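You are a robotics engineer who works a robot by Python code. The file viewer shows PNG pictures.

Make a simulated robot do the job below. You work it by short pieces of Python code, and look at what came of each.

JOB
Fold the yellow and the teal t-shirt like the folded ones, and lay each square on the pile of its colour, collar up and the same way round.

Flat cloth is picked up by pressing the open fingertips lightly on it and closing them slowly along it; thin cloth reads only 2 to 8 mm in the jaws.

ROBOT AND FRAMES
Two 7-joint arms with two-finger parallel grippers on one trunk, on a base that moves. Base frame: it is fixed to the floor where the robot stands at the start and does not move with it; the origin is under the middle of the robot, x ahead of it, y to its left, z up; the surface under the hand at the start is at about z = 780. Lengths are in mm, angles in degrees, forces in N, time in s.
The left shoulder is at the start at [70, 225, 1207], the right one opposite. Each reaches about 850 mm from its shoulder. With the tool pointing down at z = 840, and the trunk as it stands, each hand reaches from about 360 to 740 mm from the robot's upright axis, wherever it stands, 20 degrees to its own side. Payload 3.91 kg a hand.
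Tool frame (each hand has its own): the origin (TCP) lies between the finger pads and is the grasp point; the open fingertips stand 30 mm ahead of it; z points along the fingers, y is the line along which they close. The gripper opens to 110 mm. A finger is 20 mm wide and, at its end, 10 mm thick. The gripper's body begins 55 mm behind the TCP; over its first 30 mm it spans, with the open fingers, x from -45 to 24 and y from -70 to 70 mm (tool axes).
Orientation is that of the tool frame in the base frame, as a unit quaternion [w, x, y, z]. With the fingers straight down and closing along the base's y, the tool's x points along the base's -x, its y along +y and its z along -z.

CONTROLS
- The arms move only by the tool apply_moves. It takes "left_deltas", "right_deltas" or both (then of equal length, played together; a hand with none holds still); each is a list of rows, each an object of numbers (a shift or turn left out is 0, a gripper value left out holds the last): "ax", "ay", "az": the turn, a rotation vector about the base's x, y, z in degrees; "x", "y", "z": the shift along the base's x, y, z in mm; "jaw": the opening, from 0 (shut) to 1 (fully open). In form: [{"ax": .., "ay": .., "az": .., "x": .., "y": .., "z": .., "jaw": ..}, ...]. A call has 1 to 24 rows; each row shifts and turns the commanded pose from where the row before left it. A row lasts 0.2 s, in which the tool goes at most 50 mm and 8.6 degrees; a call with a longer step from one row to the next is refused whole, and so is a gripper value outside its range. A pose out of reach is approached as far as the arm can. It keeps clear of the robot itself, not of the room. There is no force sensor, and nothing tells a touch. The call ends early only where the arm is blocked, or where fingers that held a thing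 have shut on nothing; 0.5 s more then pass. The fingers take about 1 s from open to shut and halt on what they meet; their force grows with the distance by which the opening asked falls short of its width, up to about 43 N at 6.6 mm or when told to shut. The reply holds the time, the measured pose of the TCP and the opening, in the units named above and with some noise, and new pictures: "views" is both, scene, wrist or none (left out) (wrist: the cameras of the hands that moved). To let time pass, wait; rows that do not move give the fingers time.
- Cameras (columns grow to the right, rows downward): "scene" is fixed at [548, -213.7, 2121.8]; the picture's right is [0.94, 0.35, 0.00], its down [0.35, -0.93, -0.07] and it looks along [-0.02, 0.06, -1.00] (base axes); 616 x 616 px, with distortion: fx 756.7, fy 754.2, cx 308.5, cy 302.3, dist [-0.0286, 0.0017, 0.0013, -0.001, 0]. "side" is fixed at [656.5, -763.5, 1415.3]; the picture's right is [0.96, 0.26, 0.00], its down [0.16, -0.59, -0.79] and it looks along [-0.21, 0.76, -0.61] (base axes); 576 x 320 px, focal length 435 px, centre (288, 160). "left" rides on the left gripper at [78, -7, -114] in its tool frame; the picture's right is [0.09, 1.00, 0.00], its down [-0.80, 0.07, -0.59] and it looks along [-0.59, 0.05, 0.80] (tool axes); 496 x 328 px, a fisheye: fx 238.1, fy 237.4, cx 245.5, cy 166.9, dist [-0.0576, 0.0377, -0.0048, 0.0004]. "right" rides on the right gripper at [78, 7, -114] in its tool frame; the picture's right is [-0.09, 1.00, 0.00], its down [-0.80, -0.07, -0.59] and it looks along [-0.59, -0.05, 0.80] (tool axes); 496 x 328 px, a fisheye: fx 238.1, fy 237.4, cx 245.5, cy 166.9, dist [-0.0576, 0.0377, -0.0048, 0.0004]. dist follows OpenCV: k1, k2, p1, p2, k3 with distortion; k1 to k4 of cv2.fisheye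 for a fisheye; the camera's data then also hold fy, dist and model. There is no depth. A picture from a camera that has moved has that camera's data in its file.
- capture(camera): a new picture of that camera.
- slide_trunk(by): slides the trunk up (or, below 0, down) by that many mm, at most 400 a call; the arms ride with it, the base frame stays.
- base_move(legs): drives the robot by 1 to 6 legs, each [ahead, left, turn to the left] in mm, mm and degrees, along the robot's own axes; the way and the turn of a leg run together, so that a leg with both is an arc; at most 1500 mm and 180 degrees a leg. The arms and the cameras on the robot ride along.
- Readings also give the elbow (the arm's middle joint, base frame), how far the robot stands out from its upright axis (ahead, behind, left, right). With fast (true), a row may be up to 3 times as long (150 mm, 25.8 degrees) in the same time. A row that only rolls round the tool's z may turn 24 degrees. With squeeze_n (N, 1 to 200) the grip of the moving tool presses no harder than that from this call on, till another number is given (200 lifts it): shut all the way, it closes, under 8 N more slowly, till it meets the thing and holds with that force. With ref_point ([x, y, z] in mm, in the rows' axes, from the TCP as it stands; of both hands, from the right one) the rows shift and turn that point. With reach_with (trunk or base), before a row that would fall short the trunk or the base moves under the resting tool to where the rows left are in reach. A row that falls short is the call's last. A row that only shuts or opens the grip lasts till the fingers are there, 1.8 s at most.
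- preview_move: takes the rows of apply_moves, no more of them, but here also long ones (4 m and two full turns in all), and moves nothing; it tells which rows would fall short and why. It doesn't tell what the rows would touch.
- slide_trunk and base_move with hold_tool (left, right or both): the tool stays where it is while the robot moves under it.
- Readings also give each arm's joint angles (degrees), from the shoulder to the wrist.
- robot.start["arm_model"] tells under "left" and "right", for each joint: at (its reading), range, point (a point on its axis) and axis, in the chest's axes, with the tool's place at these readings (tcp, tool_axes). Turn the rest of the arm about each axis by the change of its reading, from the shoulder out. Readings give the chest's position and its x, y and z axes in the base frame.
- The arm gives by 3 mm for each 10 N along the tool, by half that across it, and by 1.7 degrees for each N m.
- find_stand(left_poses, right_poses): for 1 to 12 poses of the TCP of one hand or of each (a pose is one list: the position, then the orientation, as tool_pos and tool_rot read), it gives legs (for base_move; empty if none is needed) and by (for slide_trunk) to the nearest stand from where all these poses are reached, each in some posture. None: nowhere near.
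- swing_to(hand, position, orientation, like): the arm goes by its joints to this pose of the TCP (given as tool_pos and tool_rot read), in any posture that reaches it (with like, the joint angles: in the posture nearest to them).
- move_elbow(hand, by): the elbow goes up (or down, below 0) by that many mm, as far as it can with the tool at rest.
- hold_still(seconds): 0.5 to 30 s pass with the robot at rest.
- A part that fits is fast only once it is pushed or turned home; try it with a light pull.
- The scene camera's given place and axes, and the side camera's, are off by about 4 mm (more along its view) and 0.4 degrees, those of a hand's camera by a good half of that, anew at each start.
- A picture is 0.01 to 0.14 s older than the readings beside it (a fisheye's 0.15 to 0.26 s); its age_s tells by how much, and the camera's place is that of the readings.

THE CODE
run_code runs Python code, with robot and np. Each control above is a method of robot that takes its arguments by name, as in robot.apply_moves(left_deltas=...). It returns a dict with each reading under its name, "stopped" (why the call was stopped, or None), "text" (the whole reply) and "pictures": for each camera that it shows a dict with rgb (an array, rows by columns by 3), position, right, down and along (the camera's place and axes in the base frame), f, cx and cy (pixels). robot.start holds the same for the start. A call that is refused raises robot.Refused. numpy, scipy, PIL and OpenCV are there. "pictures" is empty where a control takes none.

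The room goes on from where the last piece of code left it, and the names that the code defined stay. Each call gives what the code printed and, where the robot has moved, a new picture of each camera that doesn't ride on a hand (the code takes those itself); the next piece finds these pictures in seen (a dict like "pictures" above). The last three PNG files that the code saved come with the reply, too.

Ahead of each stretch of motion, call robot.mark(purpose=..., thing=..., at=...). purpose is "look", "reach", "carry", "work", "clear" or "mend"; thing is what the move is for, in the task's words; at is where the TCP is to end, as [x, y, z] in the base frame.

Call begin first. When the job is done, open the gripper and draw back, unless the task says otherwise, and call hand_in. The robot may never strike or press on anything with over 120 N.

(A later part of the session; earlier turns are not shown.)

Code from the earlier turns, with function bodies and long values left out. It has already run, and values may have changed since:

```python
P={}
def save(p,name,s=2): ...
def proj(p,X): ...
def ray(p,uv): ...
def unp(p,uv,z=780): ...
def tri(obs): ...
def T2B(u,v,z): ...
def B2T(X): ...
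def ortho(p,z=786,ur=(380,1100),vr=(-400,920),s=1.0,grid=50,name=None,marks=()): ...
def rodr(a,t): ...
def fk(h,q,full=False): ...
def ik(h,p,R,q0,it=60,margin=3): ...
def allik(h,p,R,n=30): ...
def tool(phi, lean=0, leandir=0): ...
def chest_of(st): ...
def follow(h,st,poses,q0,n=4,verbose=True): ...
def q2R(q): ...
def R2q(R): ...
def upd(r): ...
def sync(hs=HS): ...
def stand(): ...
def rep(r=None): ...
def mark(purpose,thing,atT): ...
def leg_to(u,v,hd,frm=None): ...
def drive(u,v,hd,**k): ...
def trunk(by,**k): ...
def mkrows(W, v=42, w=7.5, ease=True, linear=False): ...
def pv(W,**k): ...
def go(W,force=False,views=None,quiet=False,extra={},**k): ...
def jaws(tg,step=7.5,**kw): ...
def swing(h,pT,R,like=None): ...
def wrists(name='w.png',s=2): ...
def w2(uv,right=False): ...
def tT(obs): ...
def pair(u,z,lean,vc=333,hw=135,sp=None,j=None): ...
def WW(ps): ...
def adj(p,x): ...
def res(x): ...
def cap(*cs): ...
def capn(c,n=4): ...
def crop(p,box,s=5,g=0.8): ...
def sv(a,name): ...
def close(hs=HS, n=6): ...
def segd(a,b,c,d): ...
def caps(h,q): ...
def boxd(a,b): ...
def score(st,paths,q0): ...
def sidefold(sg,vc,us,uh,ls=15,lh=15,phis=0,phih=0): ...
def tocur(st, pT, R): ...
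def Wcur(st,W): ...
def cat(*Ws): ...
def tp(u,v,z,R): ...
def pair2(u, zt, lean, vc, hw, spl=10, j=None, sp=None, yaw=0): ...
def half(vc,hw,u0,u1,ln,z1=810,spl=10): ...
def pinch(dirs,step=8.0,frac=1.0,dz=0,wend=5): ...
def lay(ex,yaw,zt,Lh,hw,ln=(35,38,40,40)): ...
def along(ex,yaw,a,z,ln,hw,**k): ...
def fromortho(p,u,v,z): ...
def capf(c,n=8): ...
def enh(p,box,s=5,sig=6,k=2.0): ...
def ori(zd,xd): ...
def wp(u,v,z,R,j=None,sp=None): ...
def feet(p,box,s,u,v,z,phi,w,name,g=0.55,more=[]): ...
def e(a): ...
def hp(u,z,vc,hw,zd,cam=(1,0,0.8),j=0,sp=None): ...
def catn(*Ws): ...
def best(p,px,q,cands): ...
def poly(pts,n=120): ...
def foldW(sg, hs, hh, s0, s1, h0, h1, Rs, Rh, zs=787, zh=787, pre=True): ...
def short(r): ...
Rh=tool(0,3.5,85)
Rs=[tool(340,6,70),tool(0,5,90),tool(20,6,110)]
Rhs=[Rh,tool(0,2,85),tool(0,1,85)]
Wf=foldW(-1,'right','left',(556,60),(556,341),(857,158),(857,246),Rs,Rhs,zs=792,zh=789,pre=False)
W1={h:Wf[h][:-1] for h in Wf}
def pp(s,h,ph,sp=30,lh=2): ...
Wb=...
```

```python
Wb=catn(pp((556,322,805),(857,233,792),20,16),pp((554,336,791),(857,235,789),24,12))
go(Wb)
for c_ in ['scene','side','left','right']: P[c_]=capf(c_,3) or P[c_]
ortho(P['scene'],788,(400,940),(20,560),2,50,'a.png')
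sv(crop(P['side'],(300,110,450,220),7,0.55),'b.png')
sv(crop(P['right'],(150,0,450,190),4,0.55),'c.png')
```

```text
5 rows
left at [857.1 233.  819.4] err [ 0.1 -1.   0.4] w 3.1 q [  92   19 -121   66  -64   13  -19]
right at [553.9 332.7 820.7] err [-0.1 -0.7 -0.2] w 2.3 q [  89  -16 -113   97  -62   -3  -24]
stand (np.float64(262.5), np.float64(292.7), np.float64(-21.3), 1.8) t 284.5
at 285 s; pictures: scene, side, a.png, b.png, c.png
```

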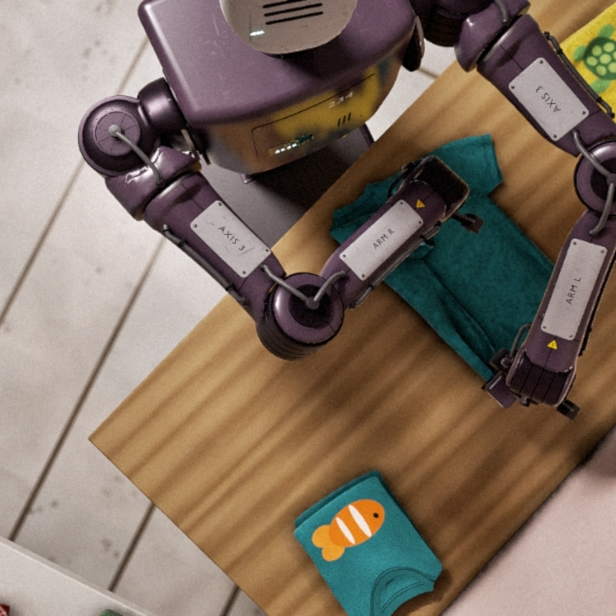

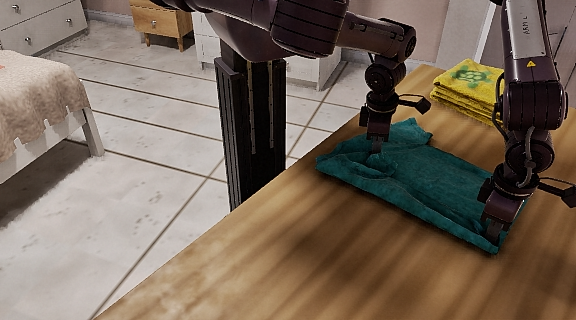

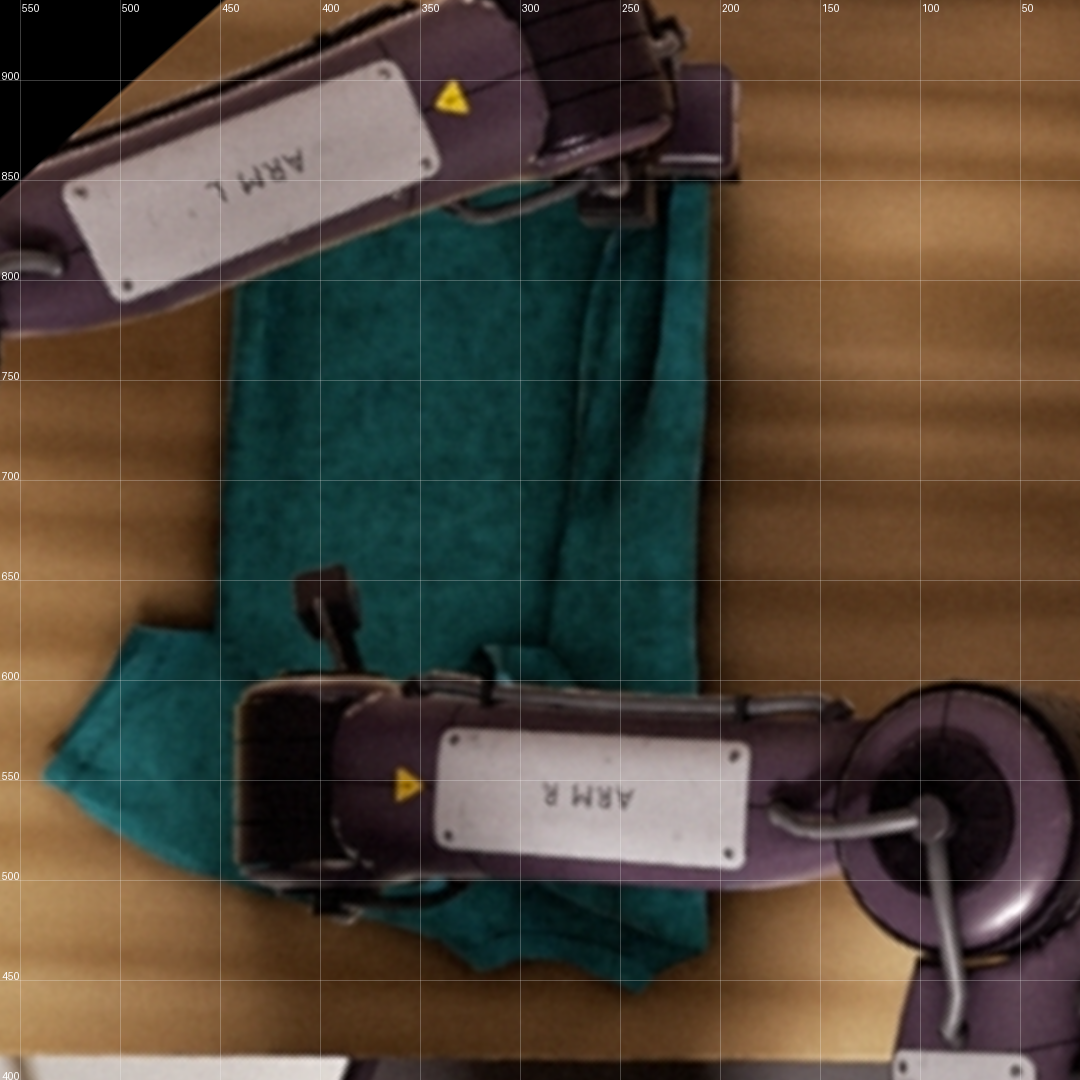

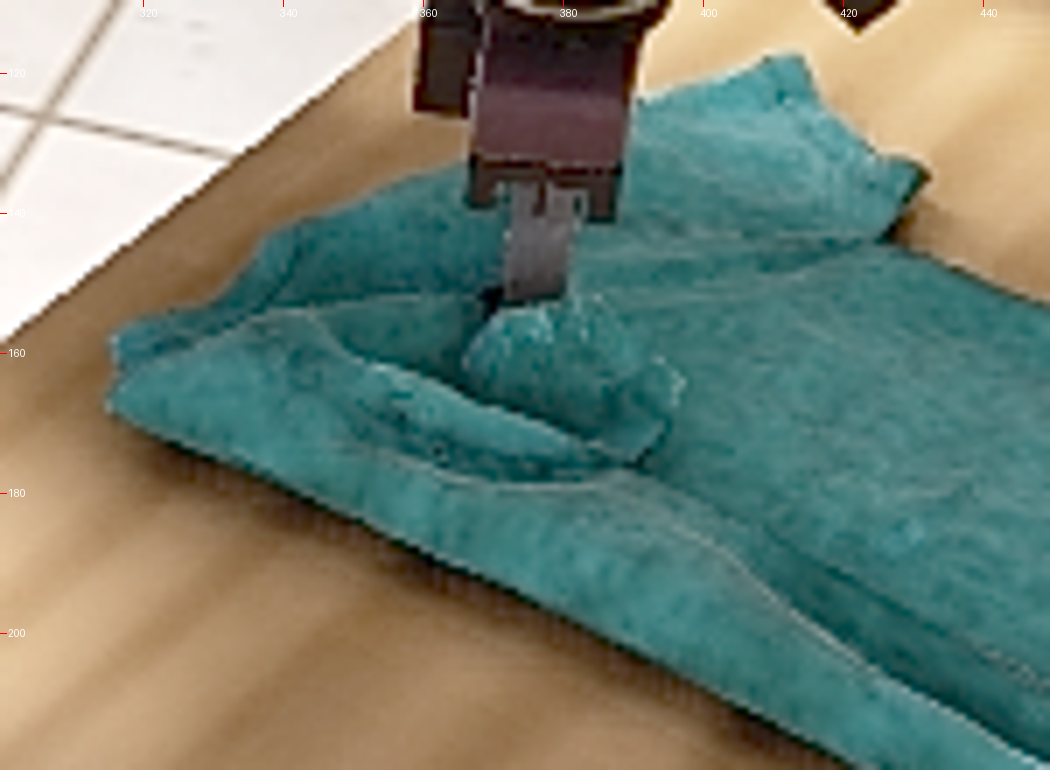

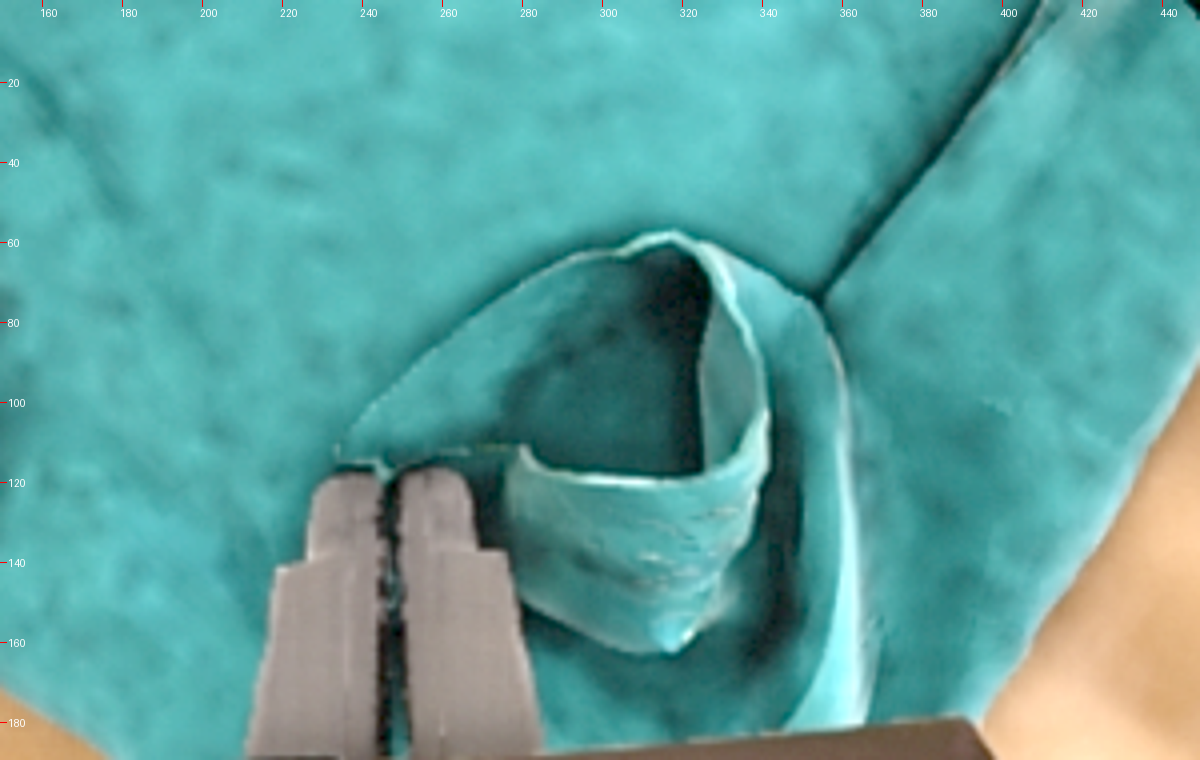

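```python
def pj(s,h,ph,js,jh,sp=30):
    return {'right':[wp(s[0],s[1],s[2],tool(ph,5,90),js,sp)],'left':[wp(h[0],h[1],h[2],tool(0,2,85),jh,sp)]}
W=catn(pj((556,326,790),(857,229,788),24,0,0,8),pj((556,328,790),(857,231,788),24,14,14,1.2),pj((545,366,790),(857,275,788),24,14,14,16),
       pj((556,350,835),(850,290,830),24,14,14,26),pj((588,280,835),(835,310,880),15,14,14,30),pj((590,272,800),(820,330,900),5,10,14,22))
print(pv(W))
mark('clear','right side of the teal t-shirt',(590,272,830))
go(W)
for c_ in ['scene','side','left','right']: P[c_]=capf(c_,3) or P[c_]
sv(crop(P['side'],(290,90,576,320),4,0.55),'b.png')
wrists()
```

```text
(13, 'every row is in reach')
13 rows
left at [819.9 328.8 929.9] err [ 0.  -0.2 -0.1] w 14.0 q [ 109   42 -119   96  -74   11  -17]
right at [589.6 269.6 829.4] err [-0.4  0.2 -0.5] w 10.5 q [  87   -4 -110   99  -66   -5  -15]
stand (np.float64(262.5), np.float64(292.7), np.float64(-21.3), 2.7) t 287.8
at 288 s; pictures: scene, side, b.png, w.png
```

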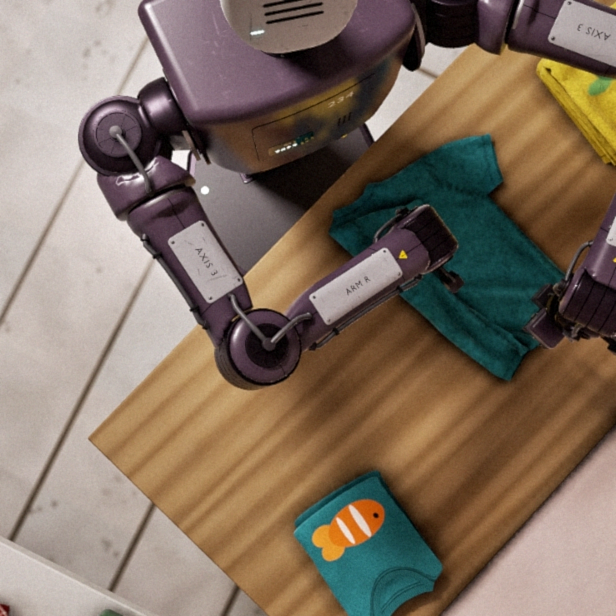

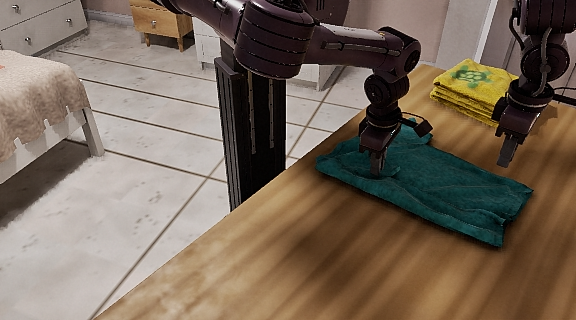

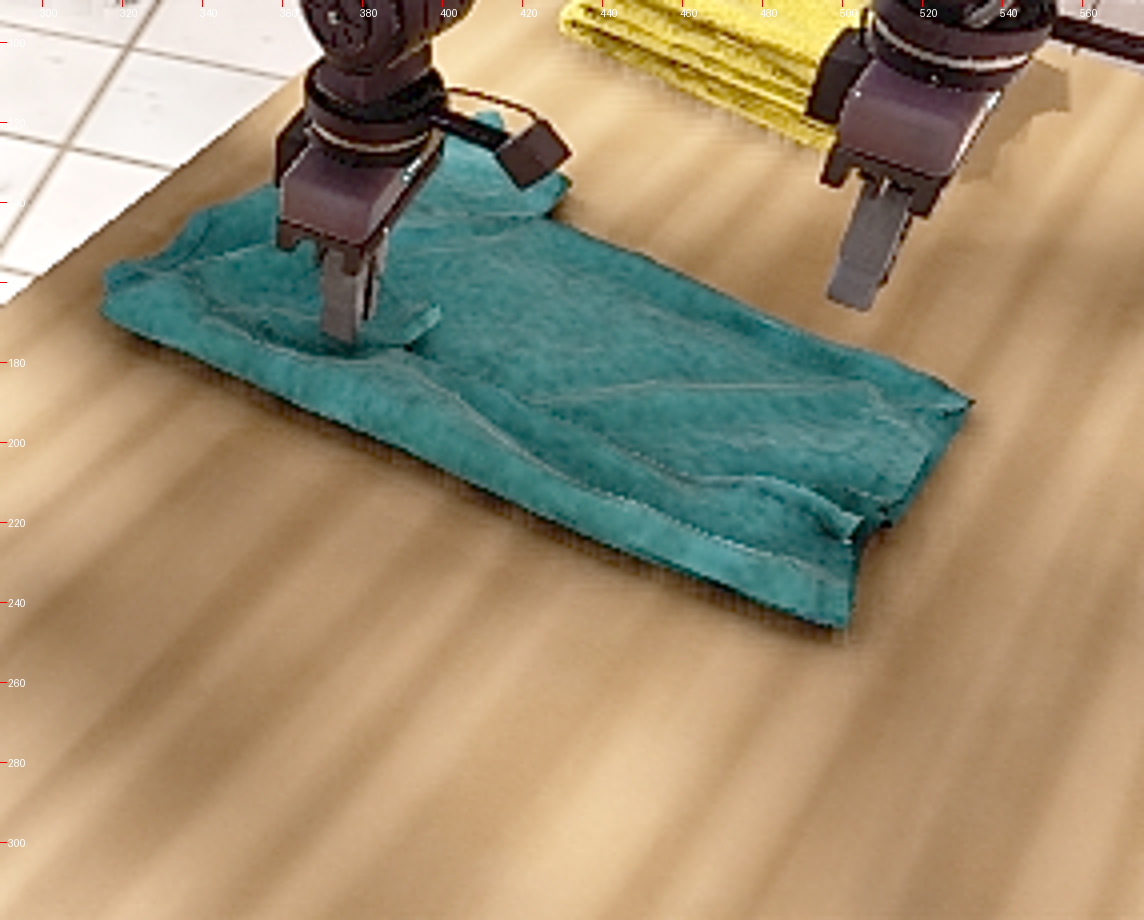

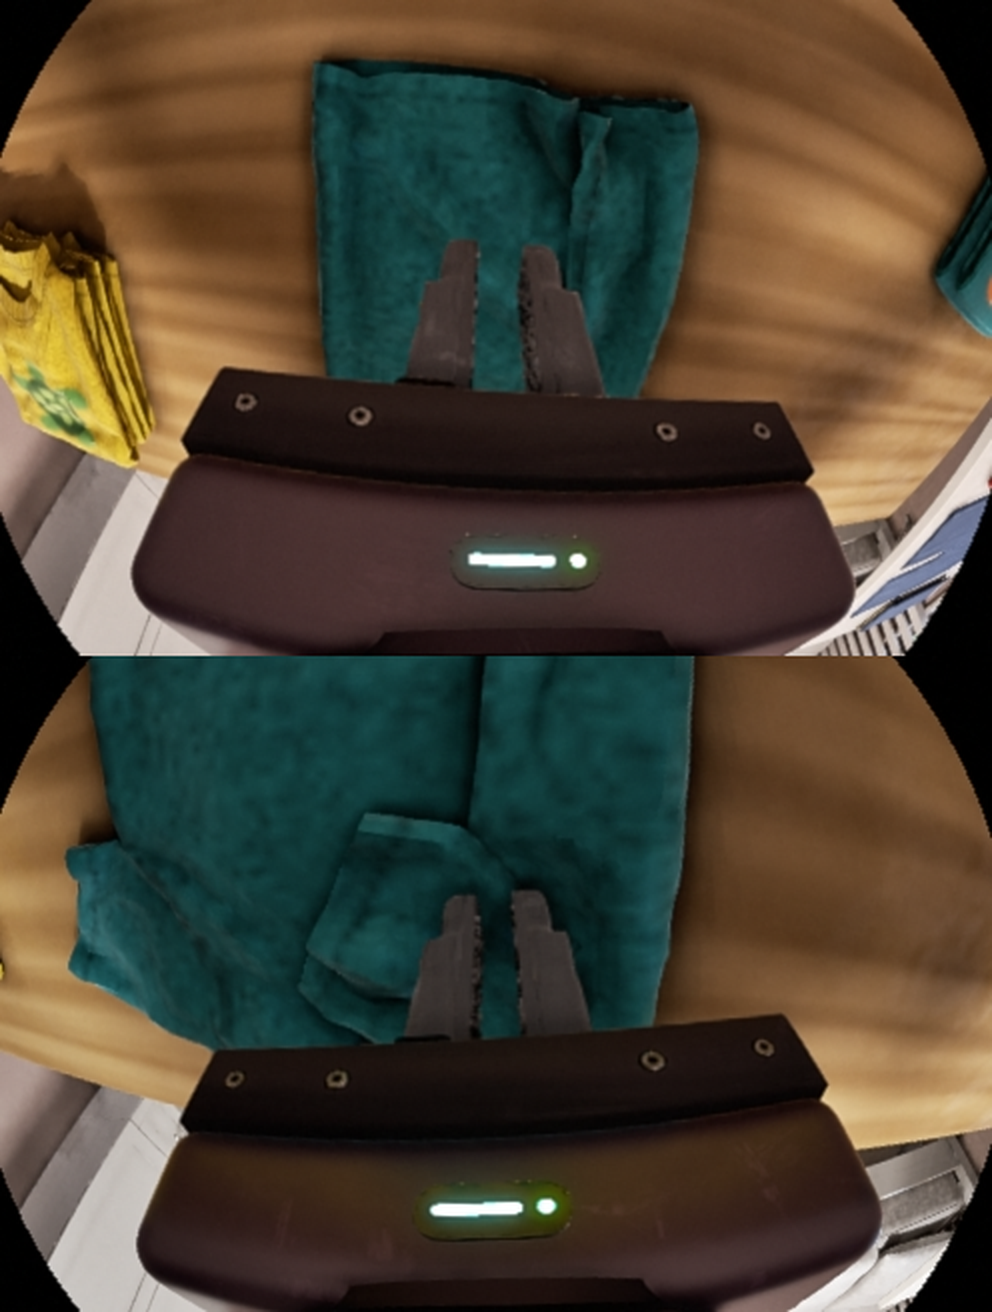

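```python
ortho(P['left'],788,(680,920),(160,500),3,25,'a.png')
ortho(P['scene'],788,(400,940),(20,560),2,50,'b.png')
sv(crop(P['left'],(150,15,360,130),5,0.55),'c.png')
```

```text
at 288 s; pictures: a.png, b.png, c.png
```

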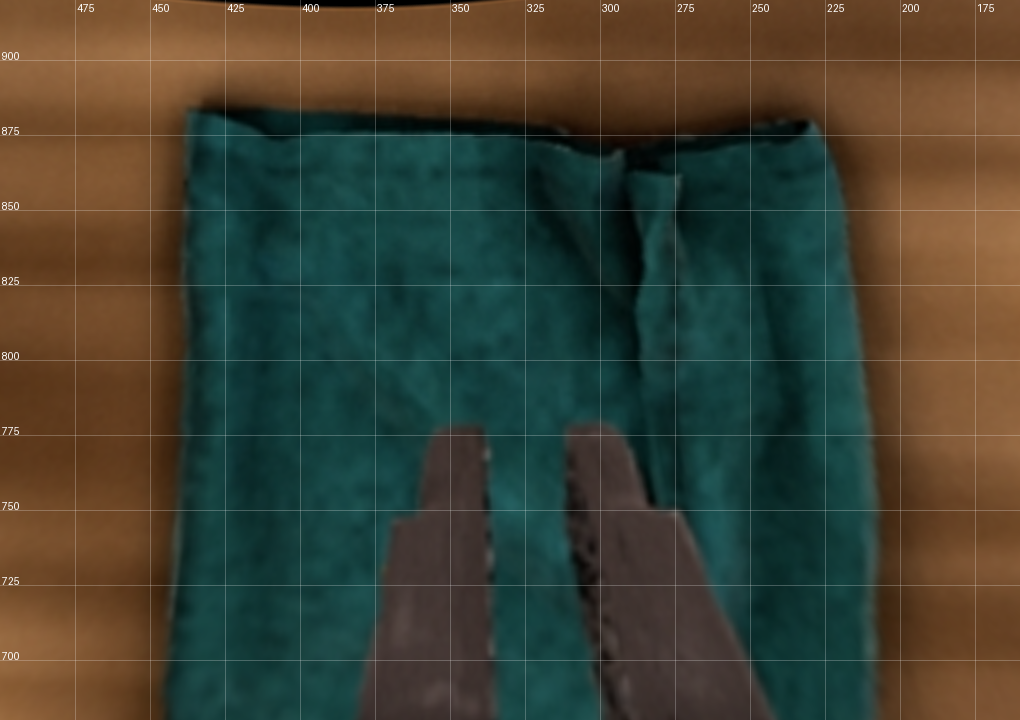

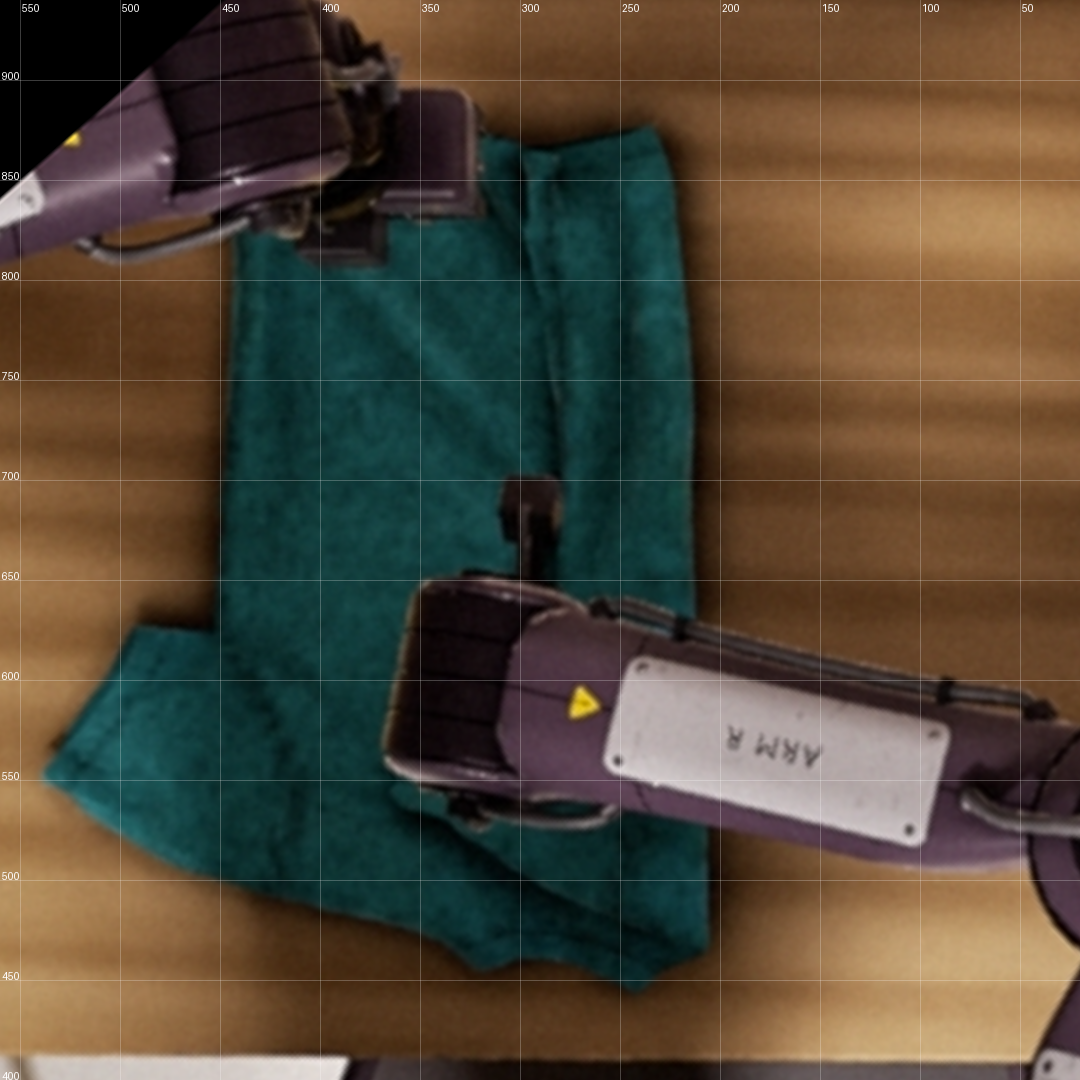

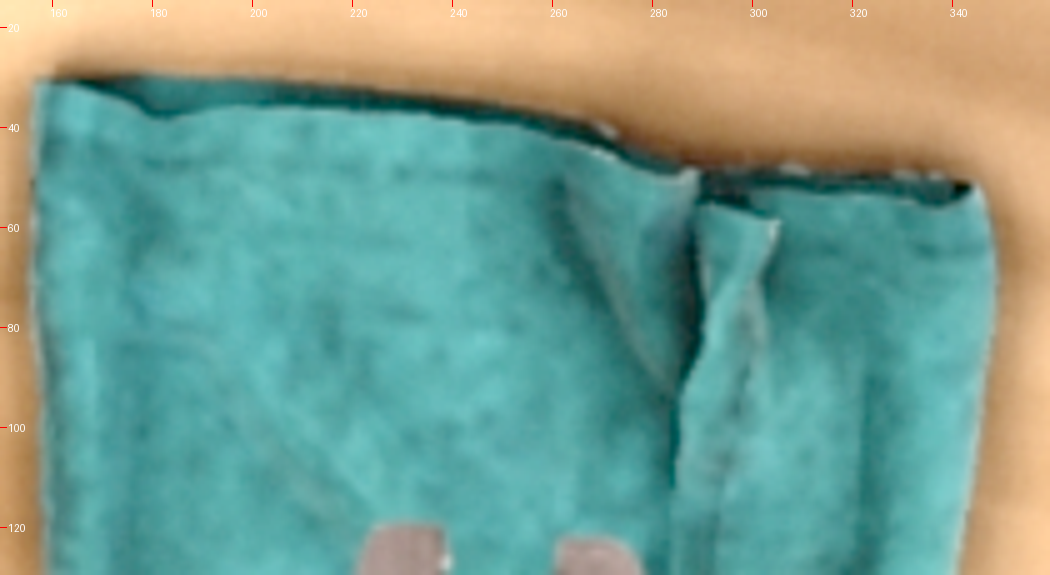

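```python
Rl=tool(0,0)
W={'left':[wp(850,262,830,Rl,6,36),wp(856,246,800,Rl,6,20),wp(856,245,784,Rl,6,9),wp(856,219,784,Rl,6,10),wp(855,222,794,Rl,6,8),wp(852,250,792,Rl,6,14),wp(850,290,792,Rl,6,14),wp(835,320,850,Rl,20,28),wp(780,370,900,Rl,30,36)],
   'right':[wp(592,272,830,tool(5,4,90),10,20),wp(600,240,880,tool(0,2,90),20,20),wp(610,200,900,tool(0,0),30,20)]+[wp(612,190-5*i,900,tool(0,0),36,20) for i in range(6)]}
print(pv(W))
mark('mend','hem of the teal t-shirt',(856,219,814))
go(W)
for c_ in ['scene','side','left','right']: P[c_]=capf(c_,3) or P[c_]
ortho(P['scene'],788,(400,940),(20,560),2,50,'a.png')
sv(crop(P['side'],(290,90,576,320),4,0.55),'b.png')
wrists()
```

```text
(31, 'every row is in reach')
31 rows
left at [779.9 369.9 930.1] err [-0.1 -0.1  0.1] w 30.0 q [ 112   54 -120  109  -74    8  -16]
right at [612.1 164.3 930.3] err [ 0.1 -0.7  0.3] w 36.3 q [ 107   11 -109  110  -69   11  -13]
stand (np.float64(262.5), np.float64(292.7), np.float64(-21.3), 1.7) t 295.0
at 295 s; pictures: scene, side, a.png, b.png, w.png
```

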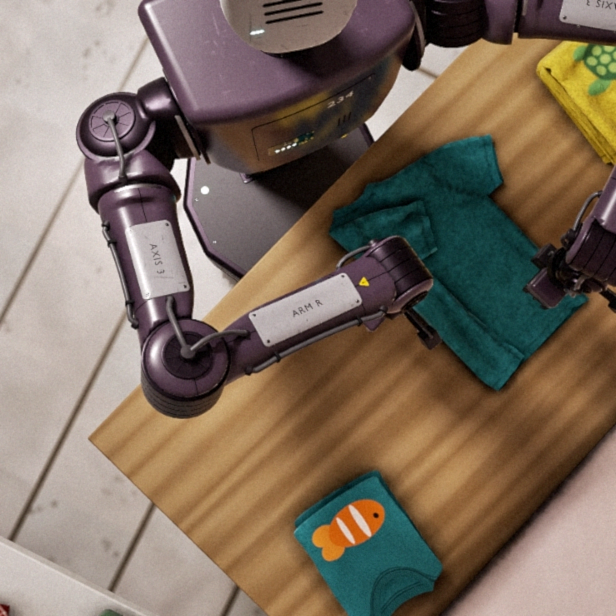

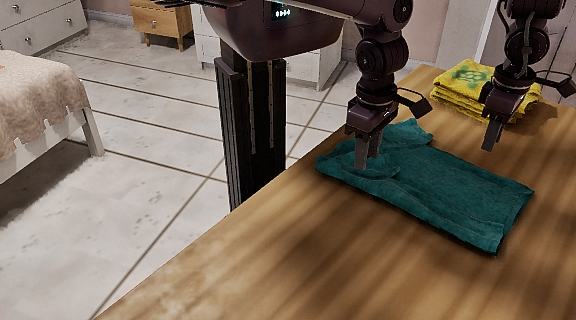

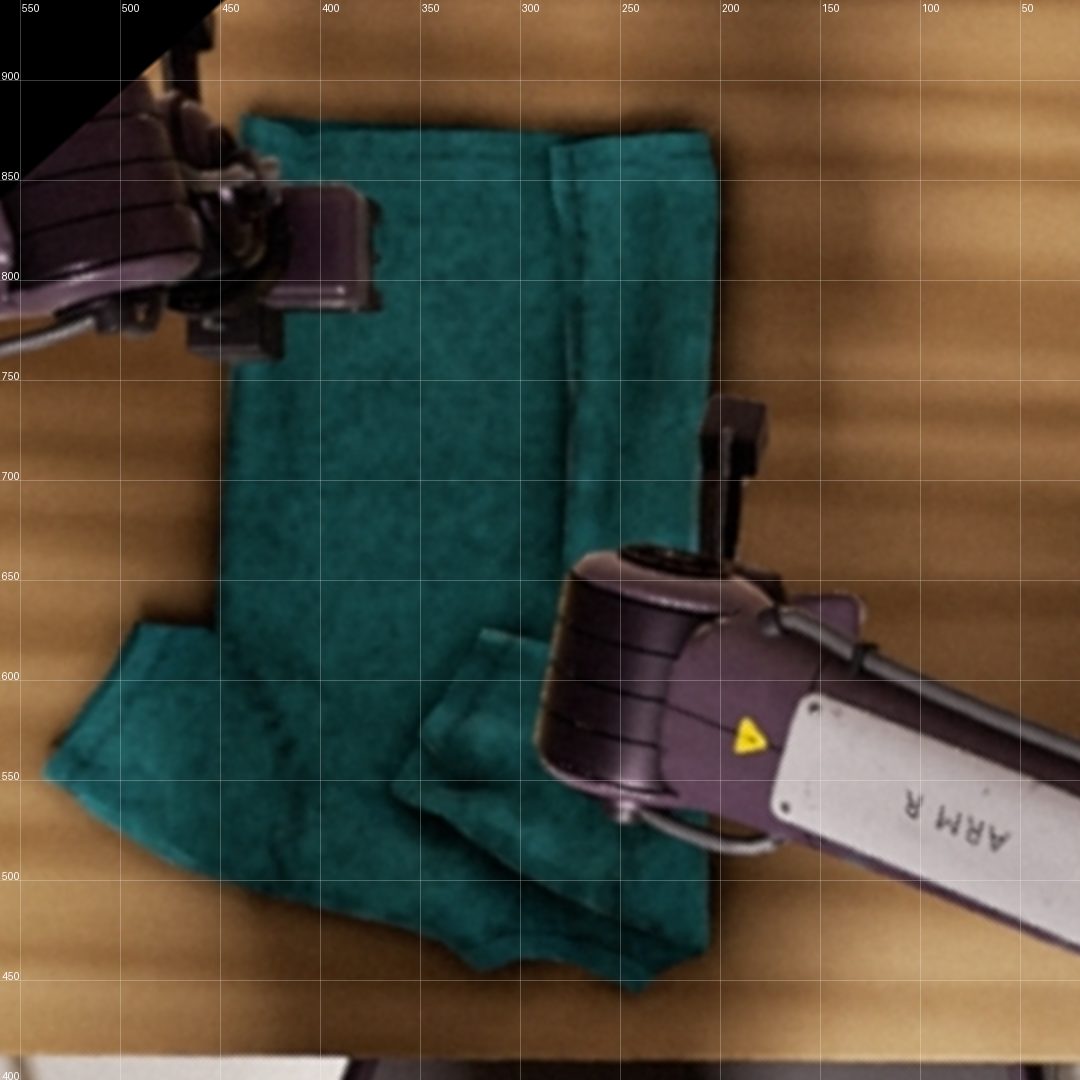

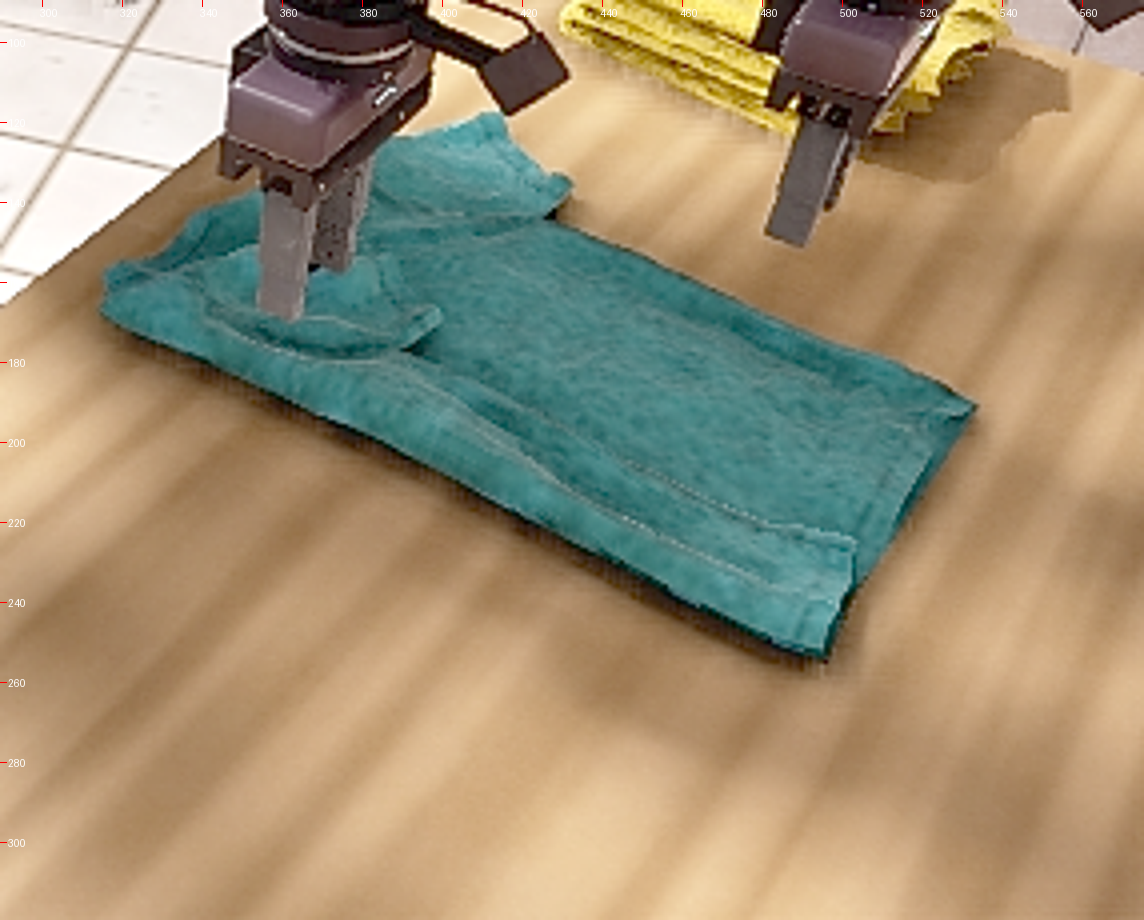

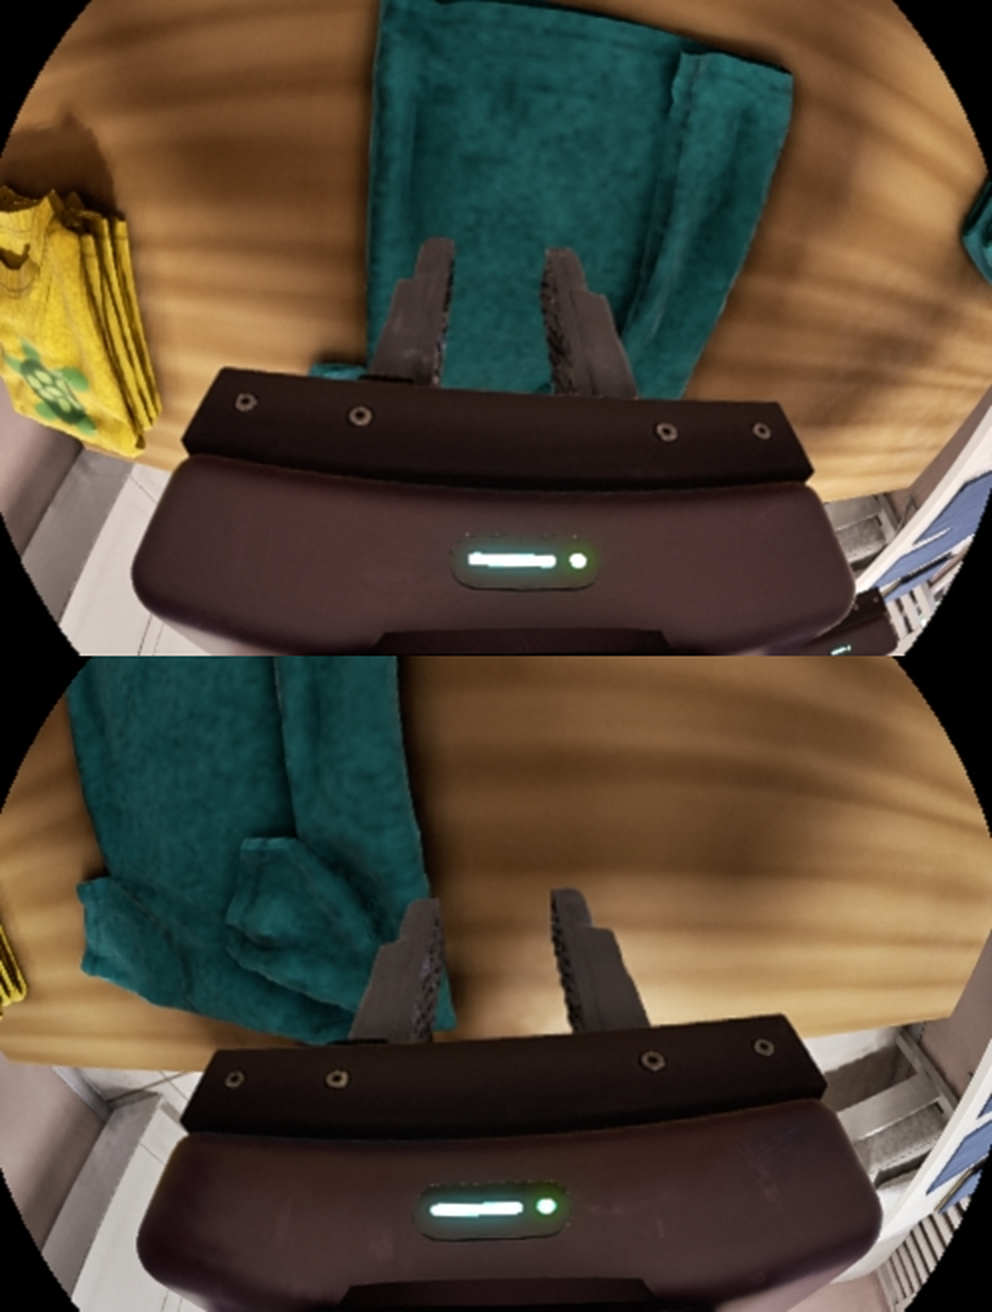

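```python
gs=np.array([553,538.])+15*e(327)+13*e(237); gh=np.array([867,439-13.])
Rs0=tool(327,3.5,237); Rh0=tool(0,3.5,272)
Wp={'left':[wp(gs[0]+5,gs[1]+30,880,tool(345,2,237),38,38),wp(gs[0],gs[1],832,Rs0,38,28)],'right':[wp(800,425,880,Rh0,38,38),wp(gh[0],gh[1],832,Rh0,38,28)]}
def pl(s,h,ph,sp=24,js=0,jh=0):
    return {'left':[wp(s[0],s[1],s[2],tool(ph,5,270),js,sp)],'right':[wp(h[0],h[1],h[2],tool(0,2,272),jh,sp)]}
Wtest=catn(Wp,{'left':[wp(gs[0],gs[1],780,Rs0,38,20)],'right':[wp(gh[0],gh[1],780,Rh0,38,20)]},pl((552,470,845),(867,402,800),340),pl((552,375,868),(867,372,805),0),pl((552,280,826),(867,350,795),20),pl((552,245,792),(867,345,789),30),pl((540,215,792),(867,305,792),30))
print(short(pv(Wcur((262,290,21,2),Wtest))))
mark('reach','left sleeve and hem corner of the teal t-shirt',(gs[0],gs[1],812))
drive(262,290,21)
print(pv(Wp))
go(Wp)
for c_ in ['scene','left','right']: P[c_]=capf(c_,3) or P[c_]
feet(P['left'],(150,50,350,200),5,gs[0],gs[1],783,327,38,'a.png')
feet(P['right'],(150,50,350,200),5,gh[0],gh[1],783,0,38,'b.png')
```

```text
every row is in reach
left at [593.5 694.  930.1] err [0. 0. 0.] w 30.0 q [ 112   53 -120  109  -74    8  -15]
right at [606.1 429.4 930.4] err [0. 0. 0.] w 36.3 q [ 108   11 -109  110  -69   11  -13]
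stand (np.float64(258.9), np.float64(292.0), np.float64(20.7), 1.7) t 297.2
(12, 'every row is in reach')
12 rows
left at [559.6 519.7 862.5] err [ 0.1 -0.8  0.6] w 37.8 q [ 103   32 -122  120  -62    0  -60]
right at [867.4 427.6 861.1] err [ 0.5 -0.2 -0.8] w 36.3 q [  93   -1 -125   44  -69   25  -21]
stand (np.float64(258.9), np.float64(292.0), np.float64(20.7), 2.3) t 300.8
at 301 s; pictures: scene, side, a.png, b.png
```

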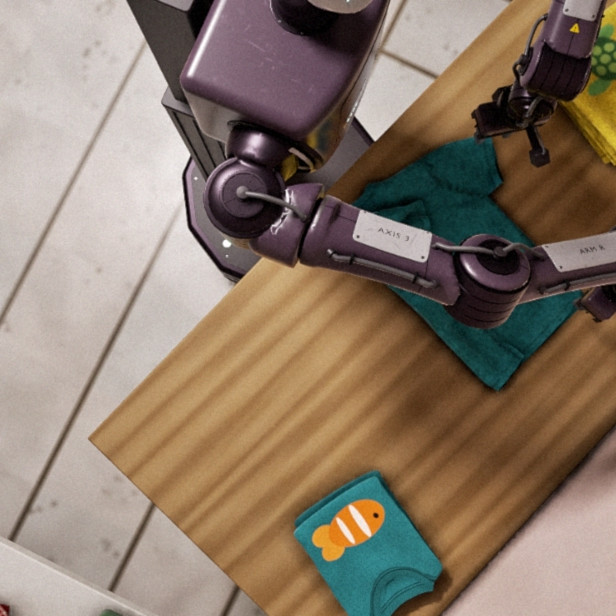

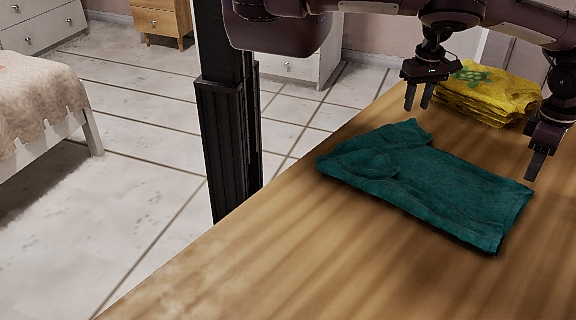

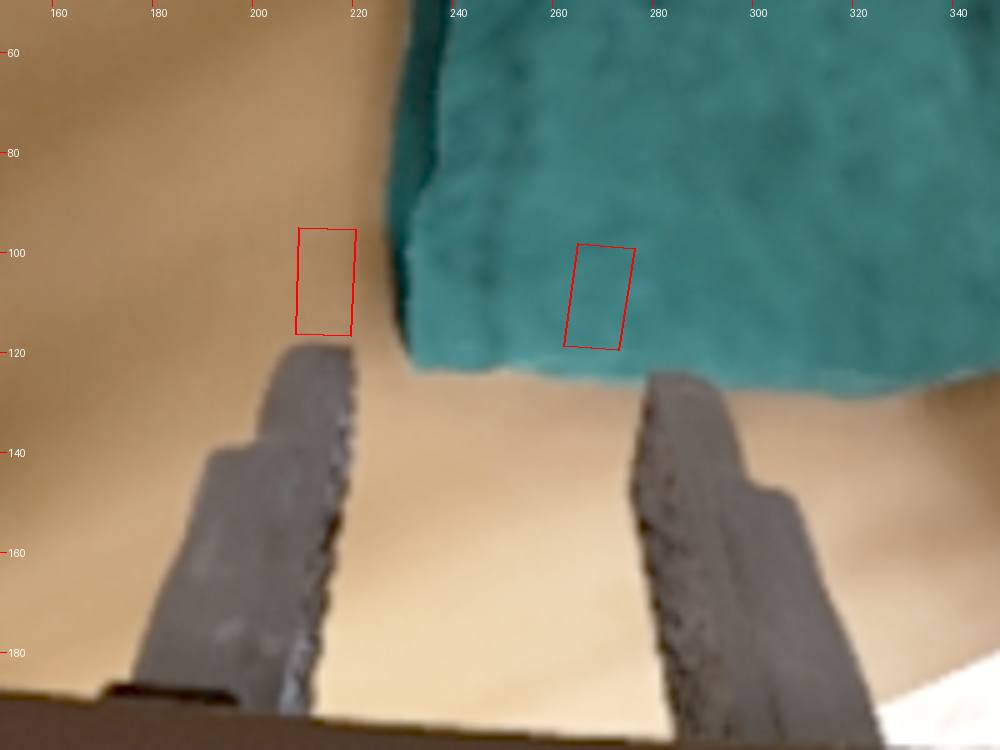

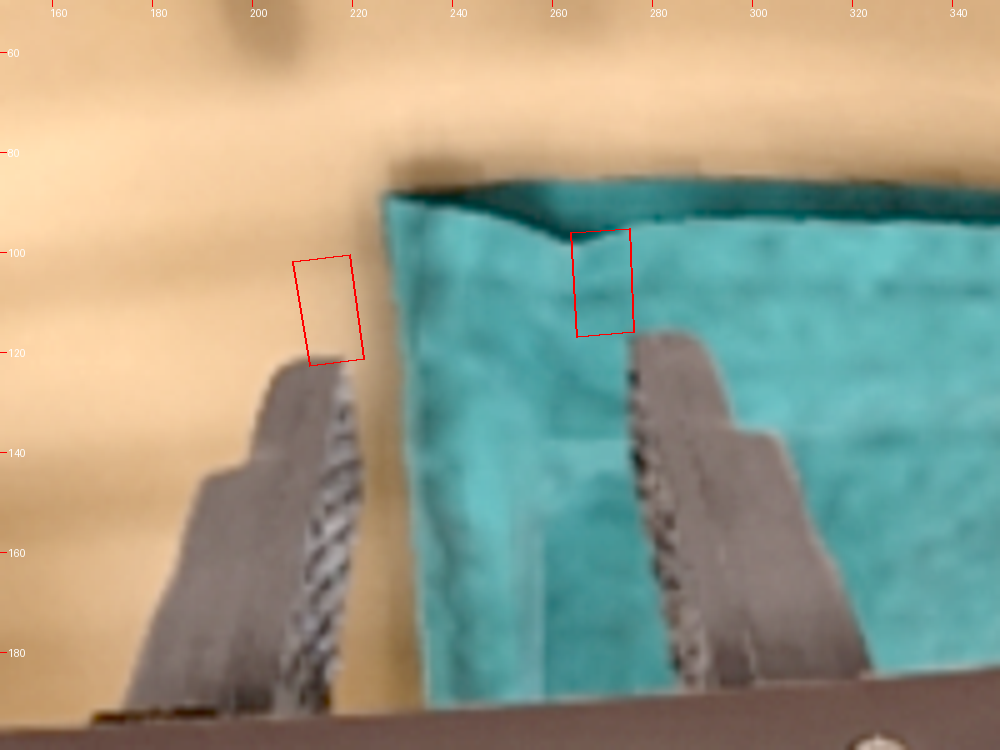

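```python
gs2=gs+2*e(237); gh2=gh+np.array([-3,-0.5])
W={'left':[wp(gs2[0],gs2[1],800,Rs0,38,20),wp(gs2[0],gs2[1],779.8,Rs0,38,10)],'right':[wp(gh2[0],gh2[1],800,Rh0,38,20),wp(gh2[0],gh2[1],780.2,Rh0,38,10)]}
go(W)
pinch({'left':tuple(e(237)),'right':(0,-1)})
for c_ in ['left','right']: P[c_]=capf(c_,3) or P[c_]
wrists()
```

```text
5 rows
left at [558.6 517.5 812.3] err [ 0.2 -1.3  2.6] w 37.8 q [  96   30 -125  115  -57   -5  -62]
right at [864.7 426.4 811.5] err [ 0.7 -0.9  1.4] w 36.7 q [  87   -4 -127   38  -65   24  -22]
stand (np.float64(258.9), np.float64(292.0), np.float64(20.7), 2.5) t 302.2
left at [550.  503.6 811.9] err [ 0.6 -1.3  2.2] w 3.5 q [  95   29 -124  117  -58   -7  -60]
right at [863.8 411.1 812.1] err [-0.1  0.2  2. ] w 3.1 q [  88    1 -125   44  -65   21  -21]
stand (np.float64(258.8), np.float64(292.0), np.float64(20.7), 2.3) t 304.0
at 304 s; pictures: scene, side, w.png
```

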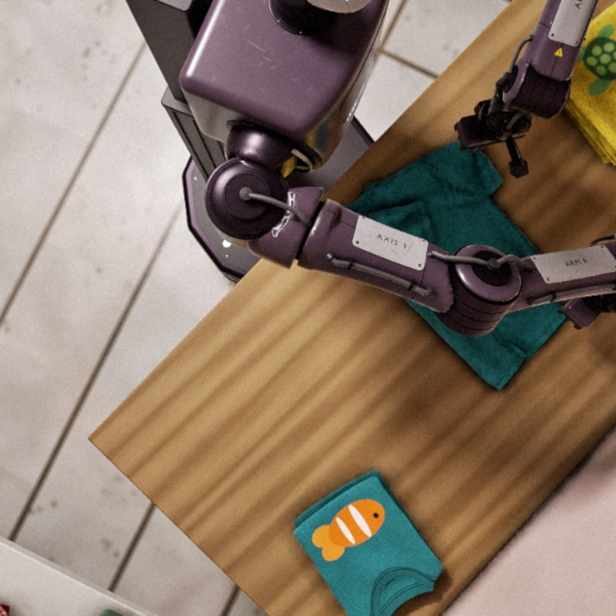

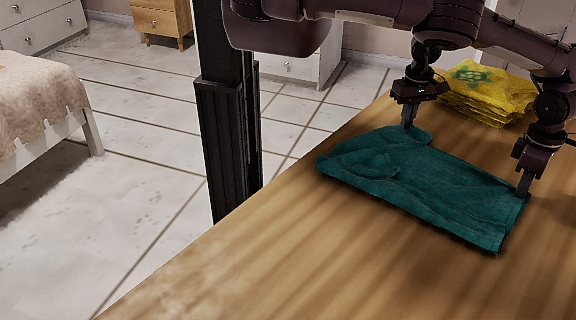

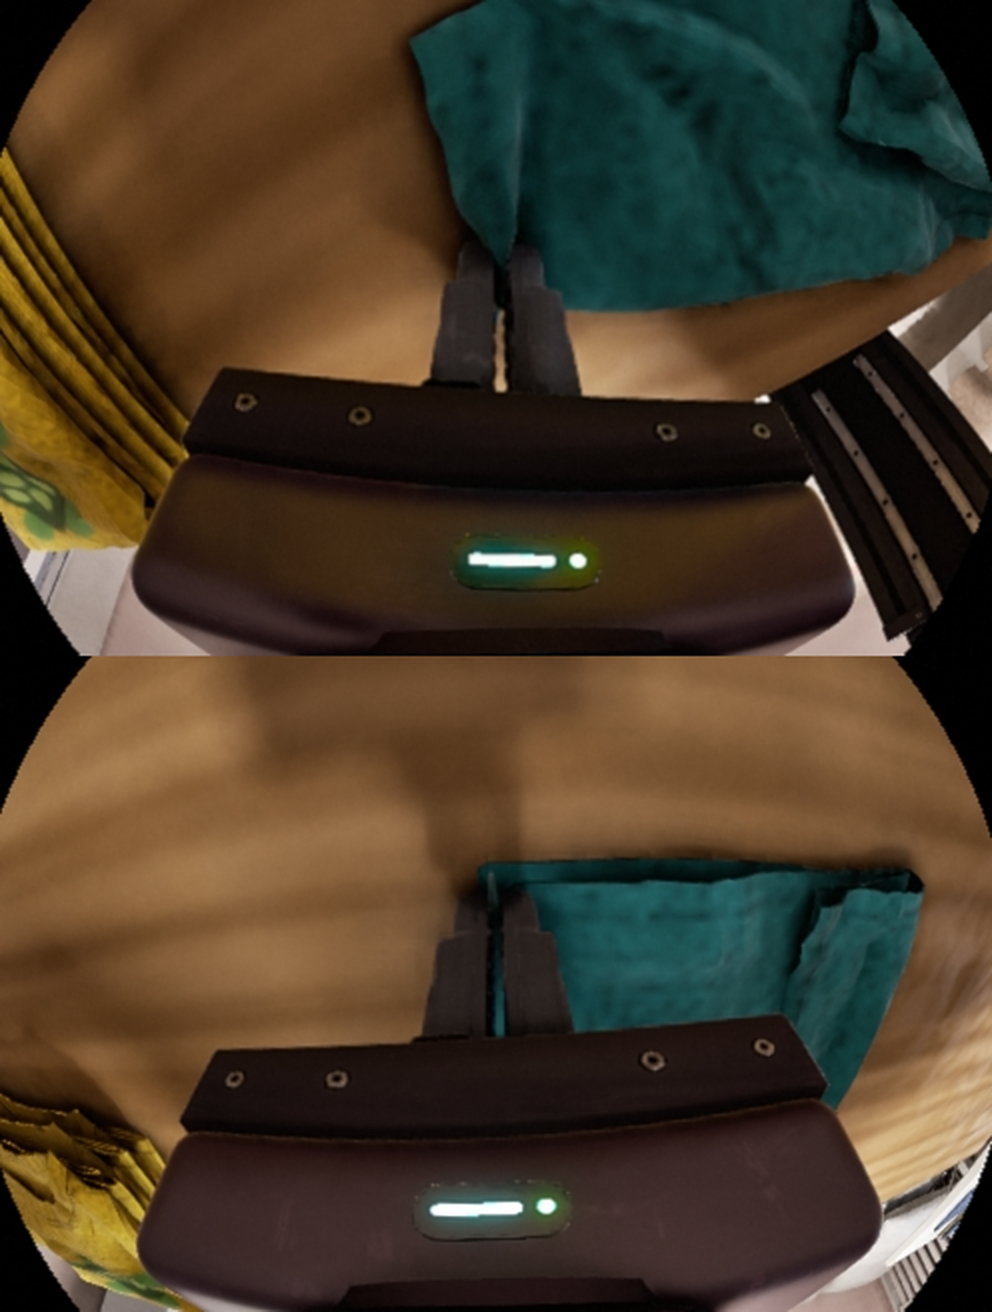

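```python
W=catn(pl((549,492,812),(864,406,791),330,20),pl((550,452,850),(864,396,800),342),pl((550,392,860),(864,383,802),0),pl((550,338,846),(864,371,799),14),pl((550,303,826),(864,363,795),24,20))
print(pv(W))
mark('work','left side of the teal t-shirt',(550,274,828))
go(W)
for c_ in ['scene','side','left','right']: P[c_]=capf(c_,3) or P[c_]
ortho(P['scene'],788,(400,940),(20,560),2,50,'a.png')
sv(crop(P['side'],(290,90,576,320),4,0.55),'b.png')
wrists()
```

```text
(12, 'every row is in reach')
12 rows
left at [550.6 305.3 855.9] err [ 0.6 -0.3  0. ] w 3.1 q [  90   -2 -107  109  -69   -6   23]
right at [864.6 363.8 824.7] err [ 0.6 -0.3 -0.3] w 3.1 q [  93   13 -124   60  -63   18  -19]
stand (np.float64(258.9), np.float64(292.0), np.float64(20.7), 0.9) t 307.5
at 310 s; pictures: scene, side, a.png, b.png, w.png
```

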